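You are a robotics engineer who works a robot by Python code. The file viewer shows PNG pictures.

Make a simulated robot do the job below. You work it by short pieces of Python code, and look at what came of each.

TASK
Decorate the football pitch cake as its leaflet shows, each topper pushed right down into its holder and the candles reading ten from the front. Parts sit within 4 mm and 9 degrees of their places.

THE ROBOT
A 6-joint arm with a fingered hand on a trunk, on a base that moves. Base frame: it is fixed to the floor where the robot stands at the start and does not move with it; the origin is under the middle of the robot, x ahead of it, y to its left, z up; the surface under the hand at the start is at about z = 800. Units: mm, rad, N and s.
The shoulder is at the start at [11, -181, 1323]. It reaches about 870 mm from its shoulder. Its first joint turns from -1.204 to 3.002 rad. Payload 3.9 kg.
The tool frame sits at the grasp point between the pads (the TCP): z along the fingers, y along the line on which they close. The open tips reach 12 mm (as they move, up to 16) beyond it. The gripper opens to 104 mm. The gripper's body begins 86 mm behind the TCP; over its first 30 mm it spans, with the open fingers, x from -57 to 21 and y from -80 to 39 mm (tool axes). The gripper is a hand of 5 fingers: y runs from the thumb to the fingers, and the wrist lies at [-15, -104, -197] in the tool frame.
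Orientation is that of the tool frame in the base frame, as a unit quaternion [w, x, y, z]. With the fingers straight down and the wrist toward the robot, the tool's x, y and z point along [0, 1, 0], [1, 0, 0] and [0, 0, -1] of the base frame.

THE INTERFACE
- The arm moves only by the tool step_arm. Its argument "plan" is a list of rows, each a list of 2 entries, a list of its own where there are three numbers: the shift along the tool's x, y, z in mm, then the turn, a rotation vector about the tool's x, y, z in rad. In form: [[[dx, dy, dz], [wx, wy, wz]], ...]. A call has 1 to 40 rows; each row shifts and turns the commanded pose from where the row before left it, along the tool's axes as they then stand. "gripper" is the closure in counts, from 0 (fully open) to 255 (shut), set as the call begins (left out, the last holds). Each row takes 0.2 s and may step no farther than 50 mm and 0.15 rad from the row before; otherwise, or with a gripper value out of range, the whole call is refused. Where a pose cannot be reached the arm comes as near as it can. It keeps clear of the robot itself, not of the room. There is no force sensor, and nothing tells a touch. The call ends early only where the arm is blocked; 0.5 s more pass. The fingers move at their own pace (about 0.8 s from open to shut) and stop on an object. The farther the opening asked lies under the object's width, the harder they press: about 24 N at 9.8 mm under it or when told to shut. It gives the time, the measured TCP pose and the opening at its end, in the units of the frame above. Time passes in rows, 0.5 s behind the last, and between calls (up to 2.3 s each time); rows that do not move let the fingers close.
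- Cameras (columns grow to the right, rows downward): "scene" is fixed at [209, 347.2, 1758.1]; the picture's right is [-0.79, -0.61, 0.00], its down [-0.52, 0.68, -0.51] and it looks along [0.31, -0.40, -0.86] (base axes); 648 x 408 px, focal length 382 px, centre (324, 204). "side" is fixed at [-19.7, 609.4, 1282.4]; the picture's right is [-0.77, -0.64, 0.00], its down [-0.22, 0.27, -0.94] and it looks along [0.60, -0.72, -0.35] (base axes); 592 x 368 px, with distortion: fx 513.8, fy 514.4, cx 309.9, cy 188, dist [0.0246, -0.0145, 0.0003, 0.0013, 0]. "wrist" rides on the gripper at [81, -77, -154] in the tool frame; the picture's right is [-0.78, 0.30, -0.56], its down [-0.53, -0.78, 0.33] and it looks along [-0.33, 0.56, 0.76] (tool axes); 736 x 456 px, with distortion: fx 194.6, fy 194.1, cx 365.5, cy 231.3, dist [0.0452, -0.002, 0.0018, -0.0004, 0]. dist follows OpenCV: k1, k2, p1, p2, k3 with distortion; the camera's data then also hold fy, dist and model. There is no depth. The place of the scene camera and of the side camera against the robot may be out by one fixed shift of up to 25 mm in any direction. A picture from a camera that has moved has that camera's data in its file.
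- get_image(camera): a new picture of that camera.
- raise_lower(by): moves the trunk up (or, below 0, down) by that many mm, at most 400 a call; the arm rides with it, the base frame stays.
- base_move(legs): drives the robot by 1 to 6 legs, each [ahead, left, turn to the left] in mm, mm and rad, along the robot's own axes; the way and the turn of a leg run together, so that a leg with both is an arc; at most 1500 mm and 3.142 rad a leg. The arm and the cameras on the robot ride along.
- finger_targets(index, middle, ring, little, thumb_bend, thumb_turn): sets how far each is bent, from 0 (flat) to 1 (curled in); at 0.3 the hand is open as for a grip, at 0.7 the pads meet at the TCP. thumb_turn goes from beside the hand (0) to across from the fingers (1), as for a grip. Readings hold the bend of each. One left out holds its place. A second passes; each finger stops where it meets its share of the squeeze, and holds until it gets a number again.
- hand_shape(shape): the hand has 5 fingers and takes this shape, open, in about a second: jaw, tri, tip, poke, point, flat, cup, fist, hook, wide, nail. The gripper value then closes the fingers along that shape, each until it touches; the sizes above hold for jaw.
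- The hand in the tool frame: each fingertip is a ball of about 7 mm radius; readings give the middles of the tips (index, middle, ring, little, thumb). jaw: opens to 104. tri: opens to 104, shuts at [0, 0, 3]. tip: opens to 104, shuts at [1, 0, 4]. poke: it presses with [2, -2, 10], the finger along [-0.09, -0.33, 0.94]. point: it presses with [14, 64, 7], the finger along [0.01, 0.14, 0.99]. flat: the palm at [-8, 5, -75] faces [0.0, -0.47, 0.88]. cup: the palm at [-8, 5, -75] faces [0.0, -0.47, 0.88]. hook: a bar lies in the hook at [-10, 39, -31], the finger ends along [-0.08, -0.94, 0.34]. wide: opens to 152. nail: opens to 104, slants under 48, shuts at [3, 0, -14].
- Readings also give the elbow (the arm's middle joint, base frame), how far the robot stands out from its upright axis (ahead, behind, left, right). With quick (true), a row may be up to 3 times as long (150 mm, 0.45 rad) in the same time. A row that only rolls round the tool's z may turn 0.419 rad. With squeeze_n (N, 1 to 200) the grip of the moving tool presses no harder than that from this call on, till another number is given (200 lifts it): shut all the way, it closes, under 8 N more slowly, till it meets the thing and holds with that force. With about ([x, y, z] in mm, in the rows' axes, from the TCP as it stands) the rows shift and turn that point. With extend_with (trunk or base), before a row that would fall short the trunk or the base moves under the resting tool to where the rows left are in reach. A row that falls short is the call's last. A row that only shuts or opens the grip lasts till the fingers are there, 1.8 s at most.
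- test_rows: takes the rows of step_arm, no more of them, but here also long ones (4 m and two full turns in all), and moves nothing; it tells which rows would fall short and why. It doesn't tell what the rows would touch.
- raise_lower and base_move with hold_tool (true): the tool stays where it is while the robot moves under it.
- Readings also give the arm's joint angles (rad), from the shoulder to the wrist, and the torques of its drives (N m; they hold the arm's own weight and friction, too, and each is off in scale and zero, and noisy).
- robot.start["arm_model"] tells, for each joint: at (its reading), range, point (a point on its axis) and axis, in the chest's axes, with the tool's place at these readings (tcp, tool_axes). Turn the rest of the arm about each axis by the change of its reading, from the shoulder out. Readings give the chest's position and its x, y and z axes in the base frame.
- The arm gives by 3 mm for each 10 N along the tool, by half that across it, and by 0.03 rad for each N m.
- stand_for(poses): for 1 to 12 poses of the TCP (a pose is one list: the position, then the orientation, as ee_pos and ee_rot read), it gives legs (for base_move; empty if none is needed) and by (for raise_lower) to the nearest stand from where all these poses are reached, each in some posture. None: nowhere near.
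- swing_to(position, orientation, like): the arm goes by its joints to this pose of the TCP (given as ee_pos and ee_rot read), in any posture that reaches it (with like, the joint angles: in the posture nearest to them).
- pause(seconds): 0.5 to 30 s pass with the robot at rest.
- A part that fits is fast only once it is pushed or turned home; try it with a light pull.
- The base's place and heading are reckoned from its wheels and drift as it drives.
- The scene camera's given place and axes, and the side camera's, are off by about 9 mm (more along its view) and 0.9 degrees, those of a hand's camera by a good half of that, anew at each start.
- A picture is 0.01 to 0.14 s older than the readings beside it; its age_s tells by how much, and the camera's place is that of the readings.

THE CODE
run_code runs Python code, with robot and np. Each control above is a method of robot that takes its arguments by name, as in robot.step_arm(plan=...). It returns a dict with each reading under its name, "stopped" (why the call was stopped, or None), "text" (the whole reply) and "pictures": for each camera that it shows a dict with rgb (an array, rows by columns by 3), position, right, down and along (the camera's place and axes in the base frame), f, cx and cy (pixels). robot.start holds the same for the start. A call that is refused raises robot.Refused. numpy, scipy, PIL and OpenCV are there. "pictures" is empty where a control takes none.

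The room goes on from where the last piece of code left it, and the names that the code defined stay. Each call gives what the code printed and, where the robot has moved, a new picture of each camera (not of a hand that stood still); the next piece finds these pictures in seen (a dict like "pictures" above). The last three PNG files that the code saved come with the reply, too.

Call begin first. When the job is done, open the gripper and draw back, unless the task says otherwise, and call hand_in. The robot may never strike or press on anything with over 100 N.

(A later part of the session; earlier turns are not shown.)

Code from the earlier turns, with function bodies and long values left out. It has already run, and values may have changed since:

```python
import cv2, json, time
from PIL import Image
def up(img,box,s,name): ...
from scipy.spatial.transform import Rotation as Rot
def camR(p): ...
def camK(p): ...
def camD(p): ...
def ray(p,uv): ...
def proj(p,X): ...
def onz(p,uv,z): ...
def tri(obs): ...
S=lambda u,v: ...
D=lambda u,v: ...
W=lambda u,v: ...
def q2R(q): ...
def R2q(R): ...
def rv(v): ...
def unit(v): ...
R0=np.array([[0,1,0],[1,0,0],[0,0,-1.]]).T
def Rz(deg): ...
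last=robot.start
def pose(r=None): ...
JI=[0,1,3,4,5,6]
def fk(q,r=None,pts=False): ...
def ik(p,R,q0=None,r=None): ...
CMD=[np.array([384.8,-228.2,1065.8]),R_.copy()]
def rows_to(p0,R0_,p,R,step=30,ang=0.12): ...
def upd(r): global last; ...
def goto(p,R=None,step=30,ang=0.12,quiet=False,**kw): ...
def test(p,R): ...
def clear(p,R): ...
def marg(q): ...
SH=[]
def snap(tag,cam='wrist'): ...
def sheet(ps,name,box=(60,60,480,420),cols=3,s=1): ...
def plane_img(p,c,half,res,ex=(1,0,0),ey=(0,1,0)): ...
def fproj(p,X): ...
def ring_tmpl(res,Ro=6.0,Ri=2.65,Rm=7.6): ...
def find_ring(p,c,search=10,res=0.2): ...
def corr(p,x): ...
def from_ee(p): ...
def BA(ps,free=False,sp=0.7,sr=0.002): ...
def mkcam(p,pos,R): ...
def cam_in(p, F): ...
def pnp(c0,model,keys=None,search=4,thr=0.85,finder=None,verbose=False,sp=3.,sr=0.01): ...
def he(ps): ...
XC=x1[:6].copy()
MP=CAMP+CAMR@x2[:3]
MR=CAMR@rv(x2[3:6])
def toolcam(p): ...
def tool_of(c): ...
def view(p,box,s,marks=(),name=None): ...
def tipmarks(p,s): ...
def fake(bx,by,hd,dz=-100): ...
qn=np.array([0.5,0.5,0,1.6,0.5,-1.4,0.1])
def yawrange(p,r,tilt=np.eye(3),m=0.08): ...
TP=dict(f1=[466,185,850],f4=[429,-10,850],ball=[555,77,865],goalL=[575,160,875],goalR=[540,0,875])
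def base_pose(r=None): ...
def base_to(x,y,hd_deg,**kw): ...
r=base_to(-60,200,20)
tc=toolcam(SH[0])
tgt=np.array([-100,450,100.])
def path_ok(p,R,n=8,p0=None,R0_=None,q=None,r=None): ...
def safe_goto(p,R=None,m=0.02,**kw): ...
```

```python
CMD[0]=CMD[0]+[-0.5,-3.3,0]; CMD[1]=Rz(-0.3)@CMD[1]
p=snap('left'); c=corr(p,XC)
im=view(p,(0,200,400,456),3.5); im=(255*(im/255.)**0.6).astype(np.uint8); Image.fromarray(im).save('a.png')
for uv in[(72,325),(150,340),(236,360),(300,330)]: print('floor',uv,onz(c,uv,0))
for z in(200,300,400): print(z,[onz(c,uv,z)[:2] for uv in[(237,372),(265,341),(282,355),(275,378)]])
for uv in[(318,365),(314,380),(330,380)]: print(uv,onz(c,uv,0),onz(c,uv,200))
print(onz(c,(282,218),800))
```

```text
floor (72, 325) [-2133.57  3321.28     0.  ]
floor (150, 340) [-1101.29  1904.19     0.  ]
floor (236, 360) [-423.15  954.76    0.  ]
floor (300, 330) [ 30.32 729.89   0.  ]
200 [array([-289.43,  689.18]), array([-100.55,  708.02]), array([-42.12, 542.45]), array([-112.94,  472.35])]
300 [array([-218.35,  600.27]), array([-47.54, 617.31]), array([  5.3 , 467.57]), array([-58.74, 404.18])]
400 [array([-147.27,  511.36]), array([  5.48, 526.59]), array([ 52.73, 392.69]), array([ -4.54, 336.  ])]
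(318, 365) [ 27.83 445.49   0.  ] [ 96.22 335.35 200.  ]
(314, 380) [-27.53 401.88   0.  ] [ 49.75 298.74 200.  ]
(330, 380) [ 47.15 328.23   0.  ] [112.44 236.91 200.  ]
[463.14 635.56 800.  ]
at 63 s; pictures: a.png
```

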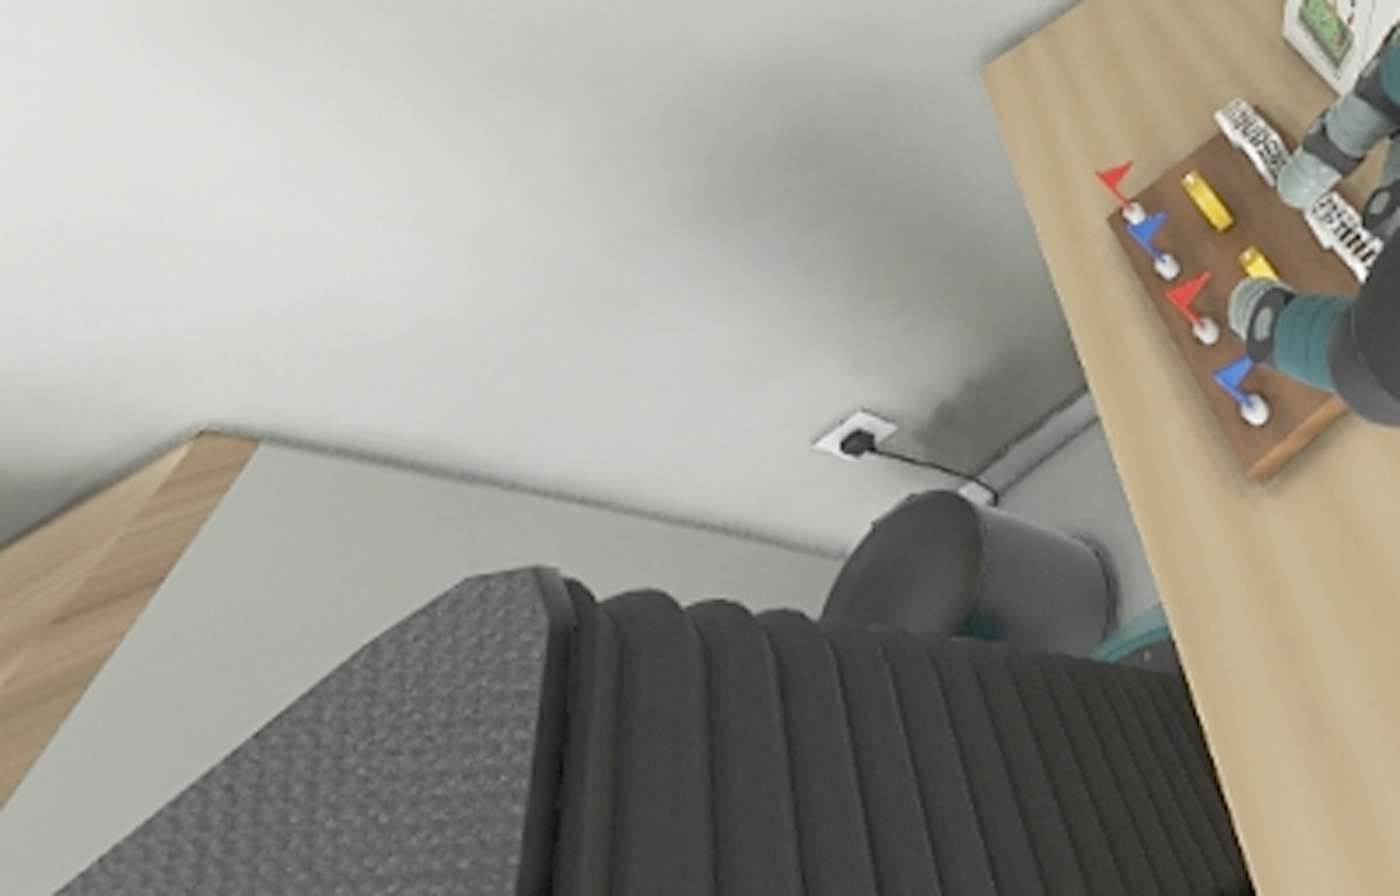

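```python
def score(b,targets,dz=-100):
    r=fake(*b,dz); ms=[]
    for p,R in targets:
        q,e=ik(np.array(p,float),R,qn,r); ms.append(marg(q)-e/100)
    return round(min(ms),2)
TP.update(c0=[510,130,870],c1=[490,35,870],f2=[450,122,850],f3=[440,57,850])
for k,p in TP.items():
    tg=[(np.array(p)+[0,0,dz],Rz(y)@R0) for y,dz in((-9,0),(-9,90))]
    res=sorted([(score((bx,by,hd),tg),bx,by,hd) for bx,by in((-5,0),(-60,-20),(-20,-100)) for hd in range(20,75,5)],reverse=True)
    print(k,res[:6])
for b in[(-5,0,40),(-5,0,50),(-40,-30,45),(-40,-30,55)]:
    print(b,{k:yawrange(p,fake(*b)) for k,p in TP.items()})
```

```text
f1 [(0.17, -60, -20, 50), (0.15, -20, -100, 55), (0.14, -60, -20, 45), (0.12, -20, -100, 60), (0.11, -5, 0, 50), (0.09, -5, 0, 55)]
f4 [(0.12, -5, 0, 35), (0.12, -60, -20, 35), (0.12, -60, -20, 30), (0.09, -20, -100, 45), (0.06, -20, -100, 50), (0.05, -5, 0, 40)]
ball [(0.27, -60, -20, 35), (0.21, -60, -20, 30), (0.2, -5, 0, 35), (0.2, -20, -100, 45), (0.2, -20, -100, 40), (0.2, -60, -20, 40)]
goalL [(0.32, -60, -20, 40), (0.25, -60, -20, 45), (0.24, -20, -100, 50), (0.23, -5, 0, 40), (0.23, -20, -100, 45), (0.23, -60, -20, 70)]
goalR [(0.25, -60, -20, 25), (0.2, -20, -100, 35), (0.2, -60, -20, 30), (0.18, -5, 0, 25), (0.13, -20, -100, 40), (0.13, -60, -20, 35)]
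c0 [(0.22, -60, -20, 40), (0.16, -20, -100, 50), (0.14, -60, -20, 45), (0.12, -5, 0, 40), (0.12, -60, -20, 35), (0.11, -20, -100, 45)]
c1 [(0.16, -60, -20, 30), (0.15, -60, -20, 35), (0.11, -5, 0, 35), (0.11, -20, -100, 45), (0.09, -20, -100, 40), (0.07, -60, -20, 40)]
f2 [(0.17, -60, -20, 45), (0.14, -20, -100, 55), (0.11, -5, 0, 50), (0.09, -60, -20, 50), (0.08, -60, -20, 40), (0.05, -20, -100, 60)]
f3 [(0.16, -60, -20, 40), (0.11, -20, -100, 50), (0.1, -5, 0, 45), (0.08, -60, -20, 35), (0.07, -60, -20, 45), (0.06, -20, -100, 55)]
(-5, 0, 40) {'f1': (45, 105, 5), 'f4': (-45, 150, 8), 'ball': (-45, 120, 12), 'goalL': (-60, 120, 13), 'goalR': (-30, 135, 12), 'c0': (-45, 120, 12), 'c1': (-45, 135, 13), 'f2': (30, 120, 7), 'f3': (0, 135, 10)}
(-5, 0, 50) {'f1': (-45, 135, 13), 'f4': (-30, 180, 4), 'ball': (-30, 135, 12), 'goalL': (-30, 135, 12), 'goalR': (-15, 150, 4), 'c0': (-30, 135, 12), 'c1': (-15, 150, 5), 'f2': (-30, 135, 12), 'f3': (-30, 150, 7)}
(-40, -30, 45) {'f1': (-45, 120, 12), 'f4': (-30, 150, 9), 'ball': (-45, 120, 12), 'goalL': (-60, 135, 14), 'goalR': (-30, 135, 12), 'c0': (-45, 120, 12), 'c1': (-30, 135, 12), 'f2': (-45, 120, 12), 'f3': (-45, 135, 13)}
(-40, -30, 55) {'f1': (-30, 135, 12), 'f4': (-15, 180, 4), 'ball': (-30, 135, 12), 'goalL': (-45, 135, 13), 'goalR': (-15, 150, 3), 'c0': (-30, 135, 12), 'c1': (-15, 150, 5), 'f2': (-30, 150, 13), 'f3': (-15, 165, 9)}
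at 63 s; pictures: none, as the robot has not moved
```

```python
safe_goto([500,-330,1080],Rz(10)@rv([0.3,0,0])@R0)
safe_goto([450,-380,1020],Rz(-10)@R0)
r=base_to(-40,-30,42)
```

```text
at [ 501.  -330.  1079.5] err [ 1.   0.  -0.5] rot [ 0.21 -0.09 -0.09] open 21.3 q [0.668, 0.855, 0.0, 1.913, 1.216, -1.684, 0.356]
at [ 451.  -380.6 1018.6] err [ 1.  -0.6 -1.4] rot [ 0.32 -0.03 -0.23] open 21.3 q [0.243, 1.08, 0.0, 2.208, 0.838, -1.534, 0.702]
base [-39.9 -28.7] 42.91453885529866 tcp [ 562.1  -12.2 1018.9] cmd diff [-0.06 -6.05 -1.1 ] [ 0.11  0.2  -0.47]
at 70 s; pictures: scene, wrist, side
```

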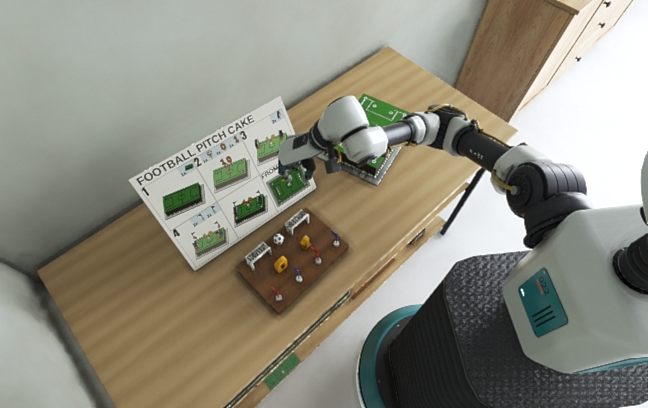

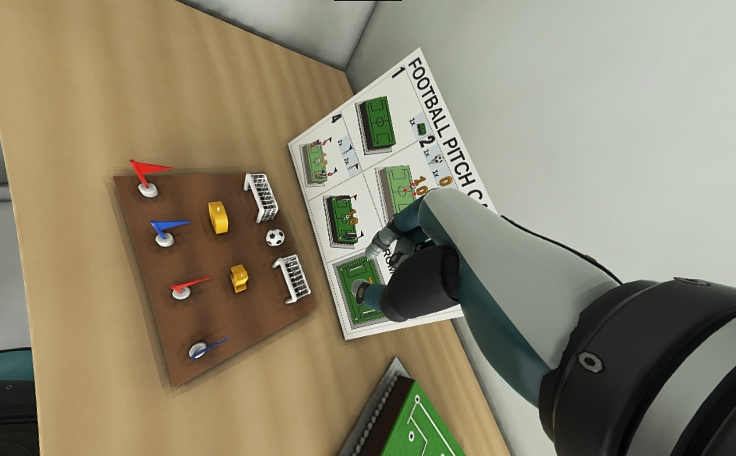

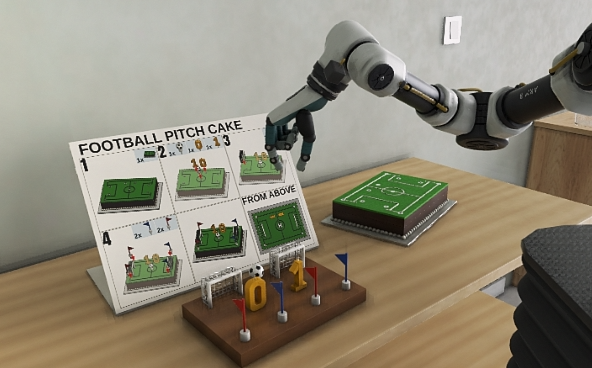

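```python
def sync():
    CMD[0],CMD[1]=pose()
sync(); print(last['elbow'])
i0=len(SH); snap('y0')
views=[([560,0,970],10),([570,40,965],-15),([590,100,980],-35),([540,-30,960],-5),([500,-20,960],30),([540,100,960],50),([540,150,970],85),([500,120,970],110),([560,130,970],20),([560,160,980],-10)]
for i,(p,y) in enumerate(views):
    R=Rz(y)@R0; print(clear(np.array(p,float),R),end=' ')
    if safe_goto(p,R): snap('y%d'%(i+1)); print('   elbow',last['elbow'])
sheet(SH[i0:],'a.png',box=(0,0,460,456),cols=4)
```

```text
[341.9, -322.4, 1073.3]
leaf dist 56 minz 959 at [560.4  -1.2 969.6] err [ 0.4 -1.2 -0.4] rot [ 0.34 -0.13 -0.18] open 21.3 q [0.351, 0.525, 0.0, 2.121, 0.185, -1.859, 0.663]
   elbow [295.9, -191.9, 953.7]
leaf dist 68 minz 954 at [570.   40.1 965.5] err [0.  0.1 0.5] rot [-0.2  -0.3   0.14] open 21.3 q [0.562, 0.157, 0.0, 1.833, -0.41, -1.92, 0.724]
   elbow [273.5, -61.2, 946.7]
leaf dist 69 minz 969 at [590.3  99.7 978.4] err [ 0.3 -0.3 -1.6] rot [ 0.1   0.31 -0.23] open 21.3 q [0.799, 0.002, 0.0, 1.433, -0.679, -1.936, 1.026]
   elbow [284.0, 19.9, 999.4]
leaf dist 69 minz 949 at [540.6 -29.6 959.6] err [ 0.6  0.4 -0.4] rot [-0.25 -0.07 -0.19] open 21.3 q [0.297, 0.475, 0.0, 2.168, -0.003, -1.97, 0.82]
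   elbow [275.6, -189.4, 941.9]
leaf dist 95 minz 949 at [505.9 -22.7 960.2] err [ 5.9 -2.7  0.2] rot [ 0.02  0.26 -4.93] open 21.3 q [-0.152, 1.239, 0.0, 2.395, 0.625, -1.367, 1.11]
   elbow [317.7, -373.6, 1104.9]
leaf dist 94 minz 949 at [555.5  96.2 959.2] err [15.5 -3.8 -0.8] rot [ 0.04  0.11 -4.82] open 21.3 q [0.496, 0.361, 0.0, 1.97, 0.386, -1.742, 0.108]
   elbow [296.3, -121.3, 952.6]
leaf dist 124 minz 959 at [559.1 145.5 968.6] err [19.1 -4.5 -1.4] rot [-0.23  0.01 -4.52] open 21.3 q [0.689, 0.36, 0.0, 1.728, 0.749, -1.785, -0.412]
   elbow [332.5, -93.4, 987.8]
leaf dist 136 minz 959 at [516.  118.8 970. ] err [16.  -1.2  0. ] rot [ 0.15 -0.21 -4.71] open 21.3 q [0.646, 0.475, 0.0, 1.799, 1.108, -1.899, -0.648]
   elbow [341.1, -129.4, 992.8]
leaf dist 81 minz 959 at [578.1 124.8 971.1] err [18.1 -5.2  1.1] rot [ 0.13  0.19 -4.89] open 21.3 q [0.646, 0.091, 0.0, 1.759, -0.192, -1.763, 0.356]
   elbow [274.7, -28.1, 963.9]
leaf dist 106 minz 969 at [580.4 154.1 981.2] err [20.4 -5.9  1.2] rot [-0.32  0.03 -4.79] open 21.3 q [0.792, -0.079, 0.0, 1.464, -0.627, -1.792, 0.771]
   elbow [262.5, 36.4, 997.5]
at 86 s; pictures: scene, wrist, side, a.png
```

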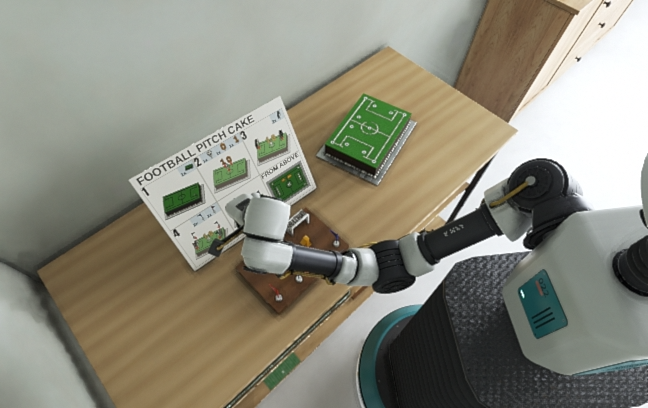

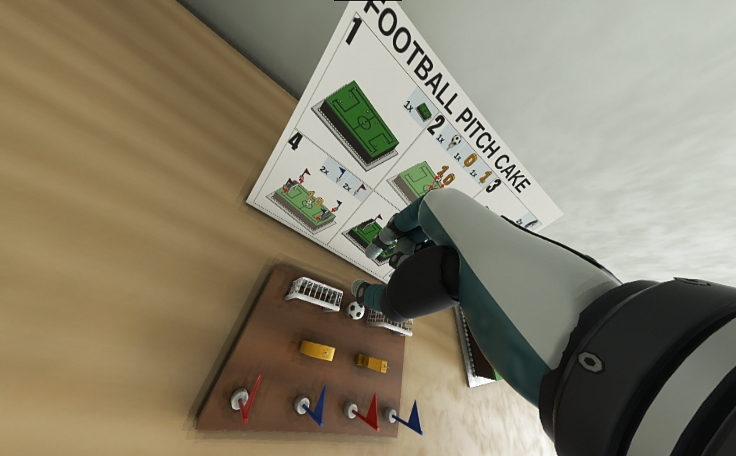

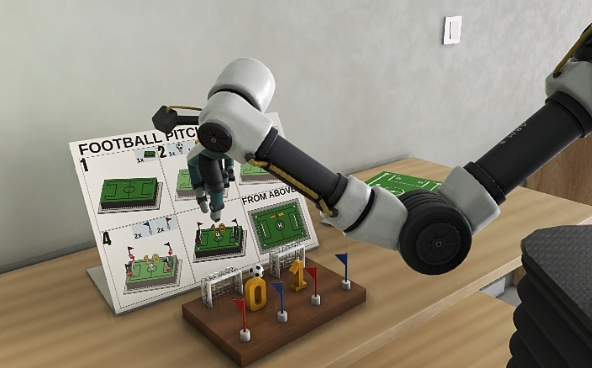

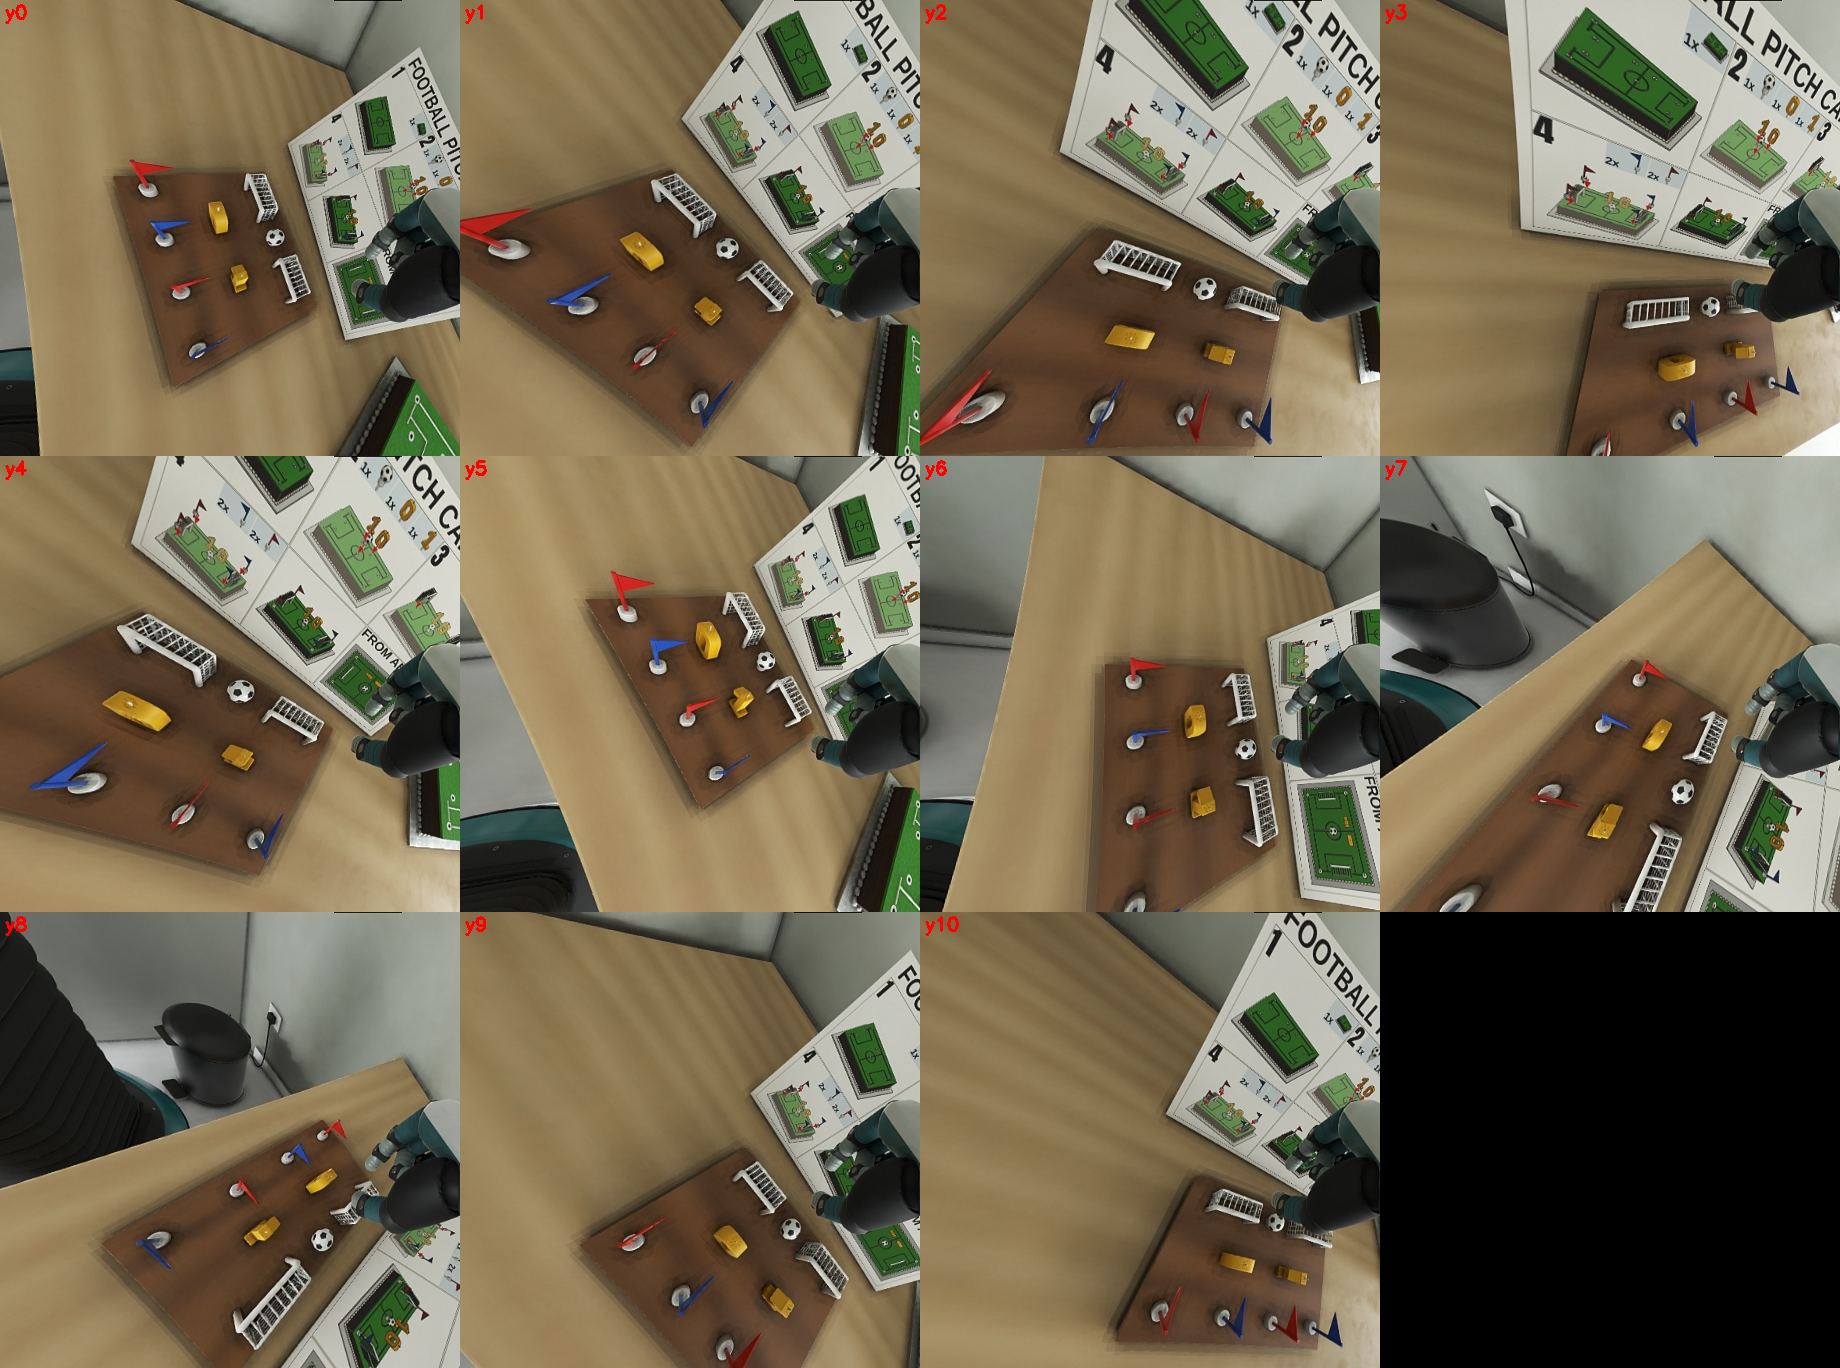

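```python
def goto(p,R=None,step=30,ang=0.12,quiet=False,contact=False,**kw):
    p=np.array(p,float); R=CMD[1] if R is None else R
    rows=rows_to(CMD[0],CMD[1],p,R,step,ang)
    for i in range(0,len(rows),40):
        r=upd(robot.step_arm(plan=rows[i:i+40],**kw))
        tail=r['text'].split('chest axes')[-1].split('\n',1)[1:]
        if r.get('stopped') or (tail and 'short' in tail[0]):
            print('!!',tail); sync(); r['short']=True; print('at',CMD[0]); return r
    CMD[0],CMD[1]=p.copy(),R.copy()
    pm,Rm=pose(r); er=np.degrees(Rot.from_matrix(Rm@R.T).as_rotvec())
    if not quiet: print('at',pm,'err',pm-p,'rot',er,'open',r['opening'],'q',np.array(r['joint angles'])[JI],tail if tail else '')
    if not contact and (np.linalg.norm(pm-p)>5 or np.linalg.norm(er)>1.5): print('!! off; resync',tail); sync(); r['short']=True
    return r
sync()
Y={p['tag']:corr(p,XC) for p in SH[i0:]}
BL=tri([(Y['y0'],(288,146)),(Y['y1'],(222,119)),(Y['y2'],(140,152)),(Y['y3'],(141,229)),(Y['y4'],(131,88)),(Y['y10'],(246,202))])
BR=tri([(Y['y0'],(346,339)),(Y['y6'],(380,441))]); TL=tri([(Y['y0'],(419,47)),(Y['y9'],(451,39))])
print(BL,BR,TL)
LU=unit(BR[0]-BL[0]);LV=unit(BL[0]-TL[0]);LV=unit(LV-LU*(LU@LV));LN=np.cross(LV,LU);LTL=TL[0]; LW=np.linalg.norm(BR[0]-BL[0]);LH=np.linalg.norm(BL[0]-TL[0]);print(LU,LV,LN,LW,LH)
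def rect(c,o,ex,ey,w,h,res):
    A,B=np.meshgrid(np.arange(0,w,res),np.arange(0,h,res)); X=o+A.reshape(-1,1)*ex+B.reshape(-1,1)*ey
    uv=fproj(c,X).astype(np.float32).reshape(*A.shape,2)
    return cv2.remap(c['rgb'],uv[...,0],uv[...,1],cv2.INTER_CUBIC)
Image.fromarray(rect(Y['y3'],LTL,LU,LV,LW,LH,0.3)).save('a.png')
Image.fromarray(rect(Y['y6'],LTL+LU*LW*0.6+LV*LH*0.5,LU,LV,LW*.4,LH*.5,0.2)).save('b.png')
```

```text
(array([692.41, 275.29, 803.17]), [3.2, 0.7, 1.8, 0.7, 2.2, 1.2]) (array([ 592.58, -131.16,  807.11]), [0.7, 0.7]) (array([ 831.37,  237.95, 1065.99]), [0.2, 0.2])
[-0.24 -0.97  0.01] [-0.47  0.11 -0.88] [-0.85  0.21  0.48] 418.54056200234345 299.6252252608033
at 86 s; pictures: a.png, b.png
```

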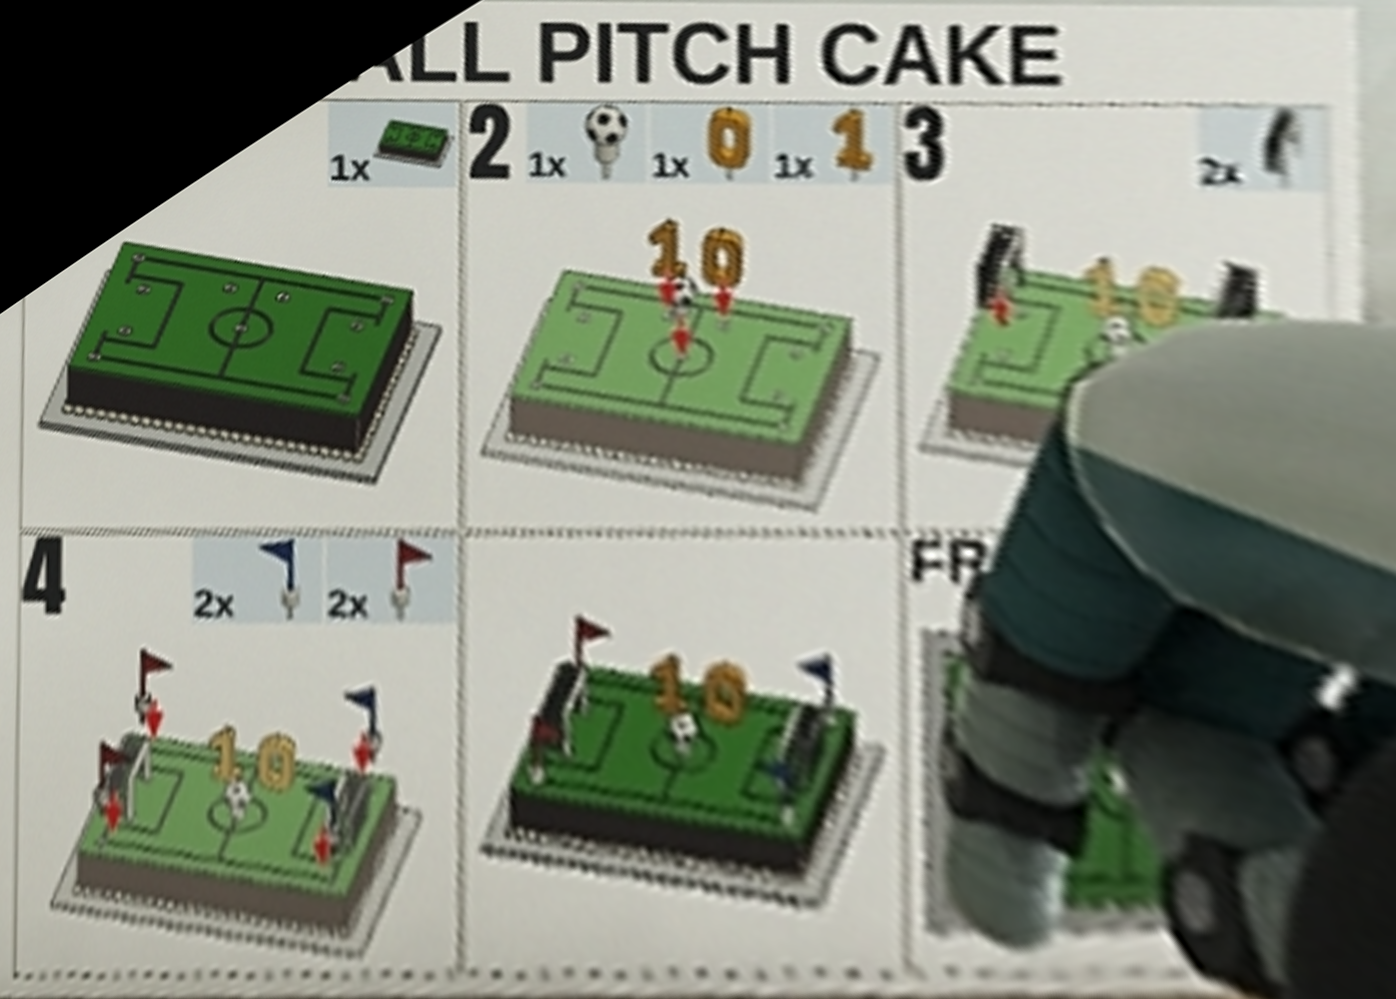

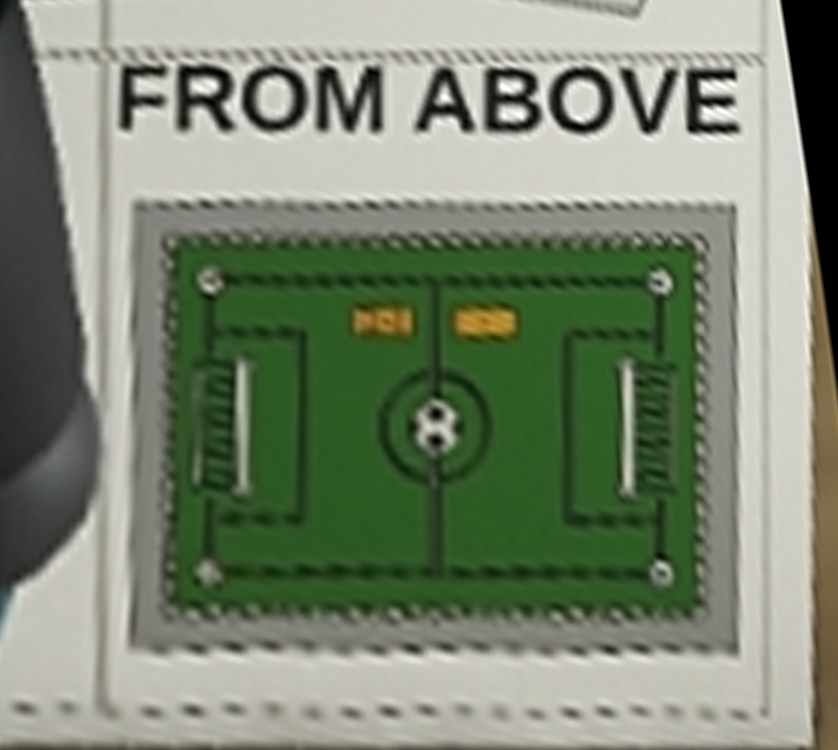

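```python
LU[2]=0;LU=unit(LU);LV=unit(LV-LU*(LU@LV));LN=np.cross(LV,LU)
HP=np.array([[7,18,11],[-7,18,11],[7,-20,11],[-7,-20,11],[24,-35,-15],[24,65,-40],[24,65,-70],[-58,65,-60],[-58,0,-40],[24,-68,-60],[24,40,-129],[-58,-68,-129],[110,-77,-146],[100,-50,-130],[100,-100,-130],[0,60,-15]],float)
rng=np.random.default_rng(0)
def search_view(u,v,n=60000,keep=150):
    T=LTL+LU*u+LV*v; out=[]
    pts=np.array([T+LU*a+LV*b for a,b in[(0,0),(1,0),(0,1),(-55,-40),(55,-40),(55,40),(-55,40)]])
    Rs=Rot.from_euler('xyz',np.c_[rng.uniform(-.9,.9,n),rng.uniform(-1.1,.5,n),rng.uniform(-1.0,1.8,n)]).as_matrix()@R0
    ps=T+np.c_[rng.uniform(-180,40,n),rng.uniform(-200,200,n),rng.uniform(20,220,n)]
    X=np.einsum('nij,kj->nki',Rs,HP)+ps[:,None]
    ok=(((X-LTL)@LN).min(1)>35)&(X[...,2].min(1)>935)
    for p,R in zip(ps[ok],Rs[ok]):
        Xt=(pts-p)@R; Xc=(Xt-MP)@MR
        if Xc[:,2].min()<20: continue
        uv=Xc[:,:2]/Xc[:,2:]*200+[365,231]
        if uv[:,0].min()<10 or uv[:,1].min()<10 or uv[:,1].max()>445 or not np.all((uv[:,0]<345)|(uv[:,1]<175)) or uv[:,0].max()>720: continue
        out.append((np.linalg.svd(uv[1:3]-uv[0])[1][1],p,R))
    out.sort(key=lambda a:-a[0]); res=[]
    for s,p,R in out[:keep]:
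        q,e=ik(p,R,qn)
        if e<0.5 and marg(q)>0.12 and q[5]<-0.4:
            J=fk(q,pts=True)[2]
            if J[3:,2].min()>960 and ((J[3:]-LTL)@LN).min()>110: res.append((s,p,R,q))
            if len(res)>=1: break
    return res
VV={}
for k,(u,v) in dict(p4=(70,245),p5=(205,230),p6=(338,235),p3=(335,105)).items():
    t0=time.time();VV[k]=search_view(u,v,keep=400)
    for s,p,R,q in VV[k]: print(k,round(s,2),p,np.degrees(Rot.from_matrix(R@R0.T).as_euler('xyz')),q,time.time()-t0)
```

```text
p4 1.25 [719.92 285.16 962.77] [-51.06   8.76  92.4 ] [ 1.    0.02  0.    0.93  0.02 -0.93 -1.26] 3.070693254470825
p5 1.27 [ 710.25   16.68 1056.08] [-37.77 -32.65  46.73] [ 0.38  0.57  0.    1.84 -0.13 -0.96  0.09] 1.9471685886383057
p6 1.22 [ 665.37  -88.51 1063.11] [-40.82 -26.89  32.31] [ 0.13  0.86  0.    2.06 -0.19 -1.3   0.42] 2.0444259643554688
p3 1.46 [ 630.16 -185.52 1023.75] [-35.34 -42.62  -6.13] [ 0.05  0.7   0.    1.9  -0.77 -1.57  0.88] 2.420672655105591
at 86 s; pictures: none, as the robot has not moved
```

```python
def path_clear(p,R,n=10):
    w=Rot.from_matrix(CMD[1].T@R).as_rotvec(); a=b=1e9
    for s in np.linspace(0,1,n+1):
        X=HP@(CMD[1]@rv(w*s)).T+CMD[0]+s*(np.array(p)-CMD[0]); a=min(a,((X-LTL)@LN).min()); b=min(b,X[:,2].min())
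    return a,b
def careful(p,R,dmin=28,zmin=925):
    a,b=path_clear(p,R)
    if a<dmin or b<zmin: print('not clear',a,b); return None
    return safe_goto(p,R)
L={}
ok=careful([600,100,1020],Rz(15)@R0)
for k in('p5','p6'):
    s,p,R,q=VV[k][0]
    if careful(p+LN*60,R) and careful(p,R): L[k]=corr(snap(k),XC); careful(p+LN*60,R)
Image.fromarray(rect(L['p5'],LTL+LU*135+LV*160,LU,LV,140,135,0.125)).save('a.png')
Image.fromarray(rect(L['p6'],LTL+LU*270+LV*160,LU,LV,140,135,0.125)).save('b.png')
Image.fromarray(rect(L['p5'],LTL+LV*160,LU,LV,140,135,0.125)).save('c.png')
```

```text
at [ 599.8   99.9 1017.9] err [-0.2 -0.1 -2.1] rot [ 0.09 -0.07  0.11] open 21.3 q [ 0.74  0.2   1.76 -0.09 -1.86  0.35] 
at [ 660.2   28.  1082.2] err [ 1.06 -1.23 -2.69] rot [ 0.01  0.02 -0.21] open 21.3 q [ 0.38  0.47  2.03 -0.19 -1.15  0.02] 
at [ 710.9   14.6 1054.2] err [ 0.65 -2.08 -1.88] rot [ 0.33 -0.07  0.21] open 21.3 q [ 0.37  0.56  1.85 -0.13 -0.96  0.09] 
at [ 660.5   27.5 1083.6] err [ 1.36 -1.73 -1.29] rot [ 0.43 -0.24  0.1 ] open 21.3 q [ 0.37  0.48  2.04 -0.18 -1.15  0.03] 
at [ 613.6  -77.5 1090.2] err [-0.66 -1.55 -1.73] rot [ 0.4  -0.25 -0.01] open 21.3 q [ 0.19  0.74  2.25 -0.25 -1.5   0.27] 
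at [ 665.9  -88.7 1062.2] err [ 0.53 -0.19 -0.91] rot [ 0.31 -0.15 -0.  ] open 21.3 q [ 0.15  0.83  2.06 -0.21 -1.31  0.39] 
at [ 614.5  -77.5 1089.9] err [ 0.24 -1.55 -2.03] rot [ 0.29 -0.34  0.07] open 21.3 q [ 0.18  0.75  2.24 -0.24 -1.5   0.28]
at 96 s; pictures: scene, wrist, side, a.png, b.png, c.png
```

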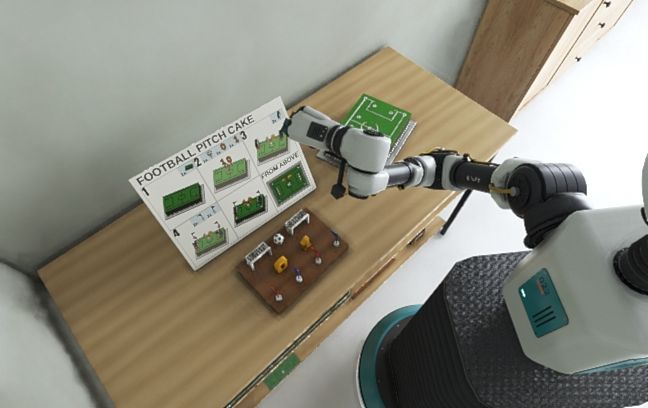

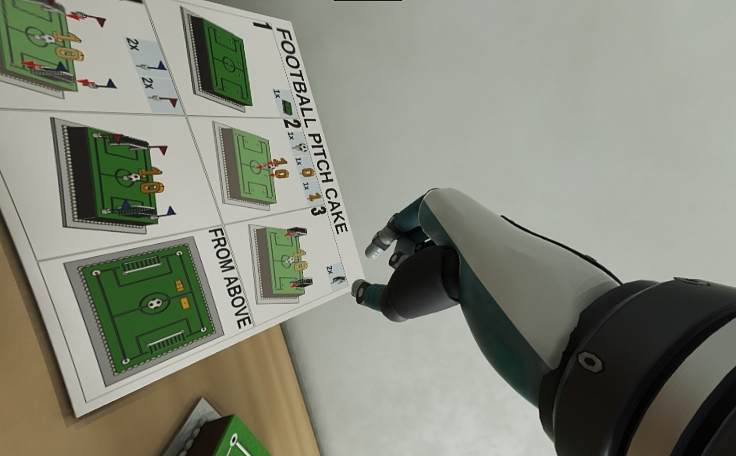

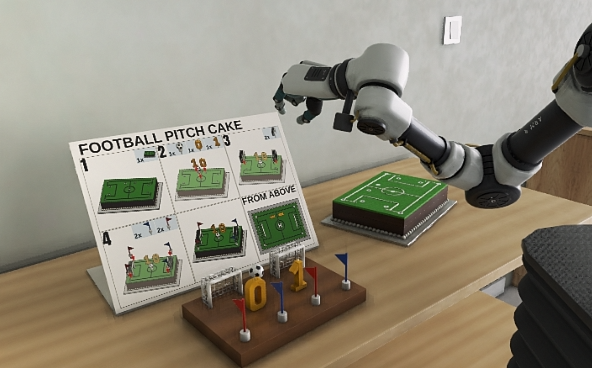

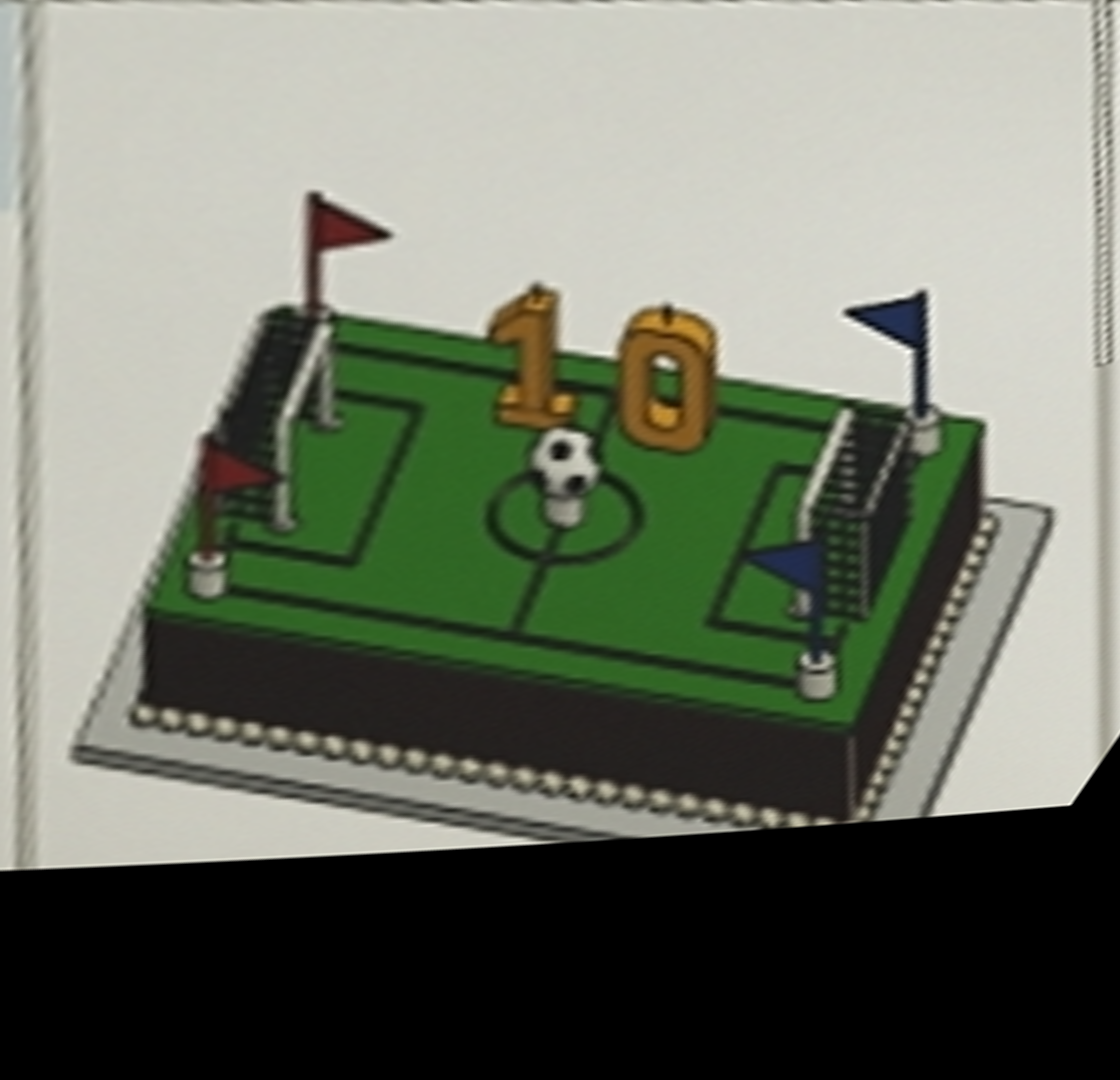

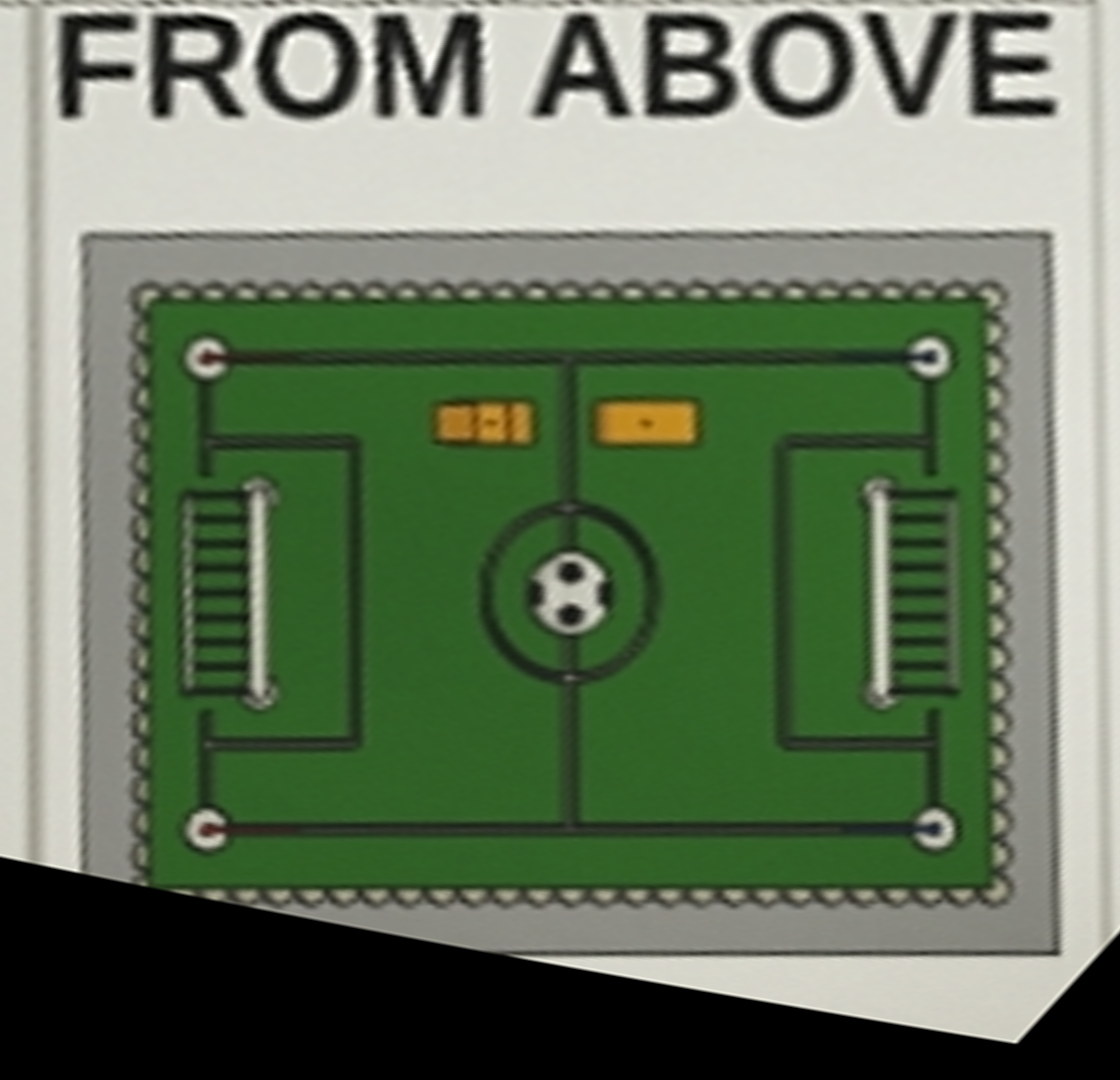

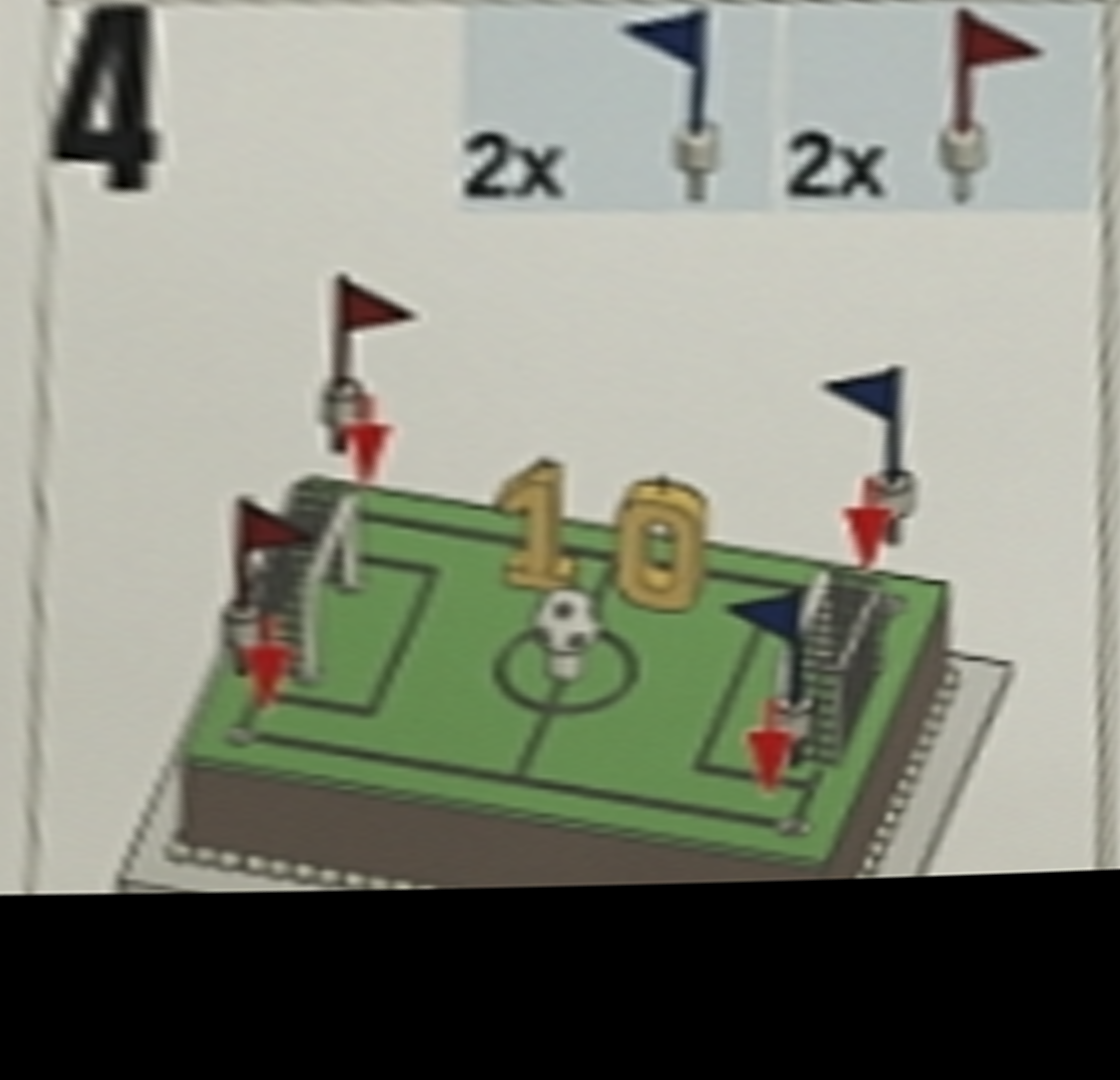

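```python
careful([560,0,1020],Rz(20)@R0)
def blob(c,X,cond,rad=22):
    u=fproj(c,X)[0]; yy,xx=np.mgrid[:456,:736]; im=c['rgb'].astype(int)
    m=cond(im)&(np.hypot(xx-u[0],yy-u[1])<rad); return m
ballobs=[('y0',(275,237)),('y1',(267,248)),('y2',(284,289)),('y3',(330,306)),('y4',(241,235)),('y5',(306,205)),('y6',(325,292)),('y7',(302,336)),('y8',(322,328)),('y9',(331,316))]
print(tri([(Y[k],v) for k,v in ballobs]))
def vcam(c,T,half,res,up=(0,0,1)):
    # virtual camera looking straight at T, z-up; returns image and a function px->(c,uv)
    d=unit(T-c['position']); ex=unit(np.cross(d,up)); ey=np.cross(d,ex)
    im=plane_img(c,T,half,res,ex,ey); n=int(round(half/res))
    return im,(lambda u,v:(c,fproj(c,T+ex*(u-n)*res+ey*(v-n)*res)[0])),(lambda X:np.array([[((lambda Q:(Q@ex/res+n,Q@ey/res+n))(c['position']+(x-c['position'])*((T-c['position'])@d)/((x-c['position'])@d)-T))][0] for x in np.atleast_2d(X)]))
def multi(cs,T,half=40,res=0.2,cols=4,name='a.png',lines=(),gam=1):
    ims=[];fs=[]
    for c in cs:
        im,f,g=vcam(c,np.array(T,float),half,res); im=np.ascontiguousarray(im[:-1,:-1])
        if gam!=1: im=(255*(im/255.)**gam).astype(np.uint8)
        for ln in lines: cv2.polylines(im,[np.round(g(ln)*16).astype(np.int32)],False,(0,255,255),1,cv2.LINE_AA,4)
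        cv2.putText(im,c['tag'],(5,18),0,0.6,(0,255,0),2); ims.append(im);fs.append(f)
    N=ims[0].shape[0]
    while len(ims)%cols: ims.append(ims[0]*0)
    Image.fromarray(np.vstack([np.hstack(ims[i:i+cols]) for i in range(0,len(ims),cols)])).save(name)
    return lambda u,v: fs[int(v//N)*cols+int(u//N)](u%N,v%N)
pa=multi([Y[k] for k in('y0','y1','y2','y4','y5','y6','y7','y8')],[555,77,845],name='a.png',half=25,res=0.125)
pb=multi([Y[k] for k in('y0','y1','y2','y3','y5','y6','y7','y8')],[510,125,850],name='b.png')
pc=multi([Y[k] for k in('y0','y2','y3','y4','y5','y6','y7','y8')],[495,35,850],name='c.png')
```

```text
at [ 560.4   -0.8 1017.2] err [ 0.4 -0.8 -2.8] rot [ 0.16  0.03 -0.05] open 21.3 q [ 0.42  0.69  2.18  0.46 -1.89  0.64] 
(array([558.1 ,  82.07, 847.98]), [1.3, 0.3, 1.5, 1.2, 1.2, 1.2, 0.6, 1.3, 1.7, 1.3])
at 97 s; pictures: scene, wrist, side, a.png, b.png, c.png
```

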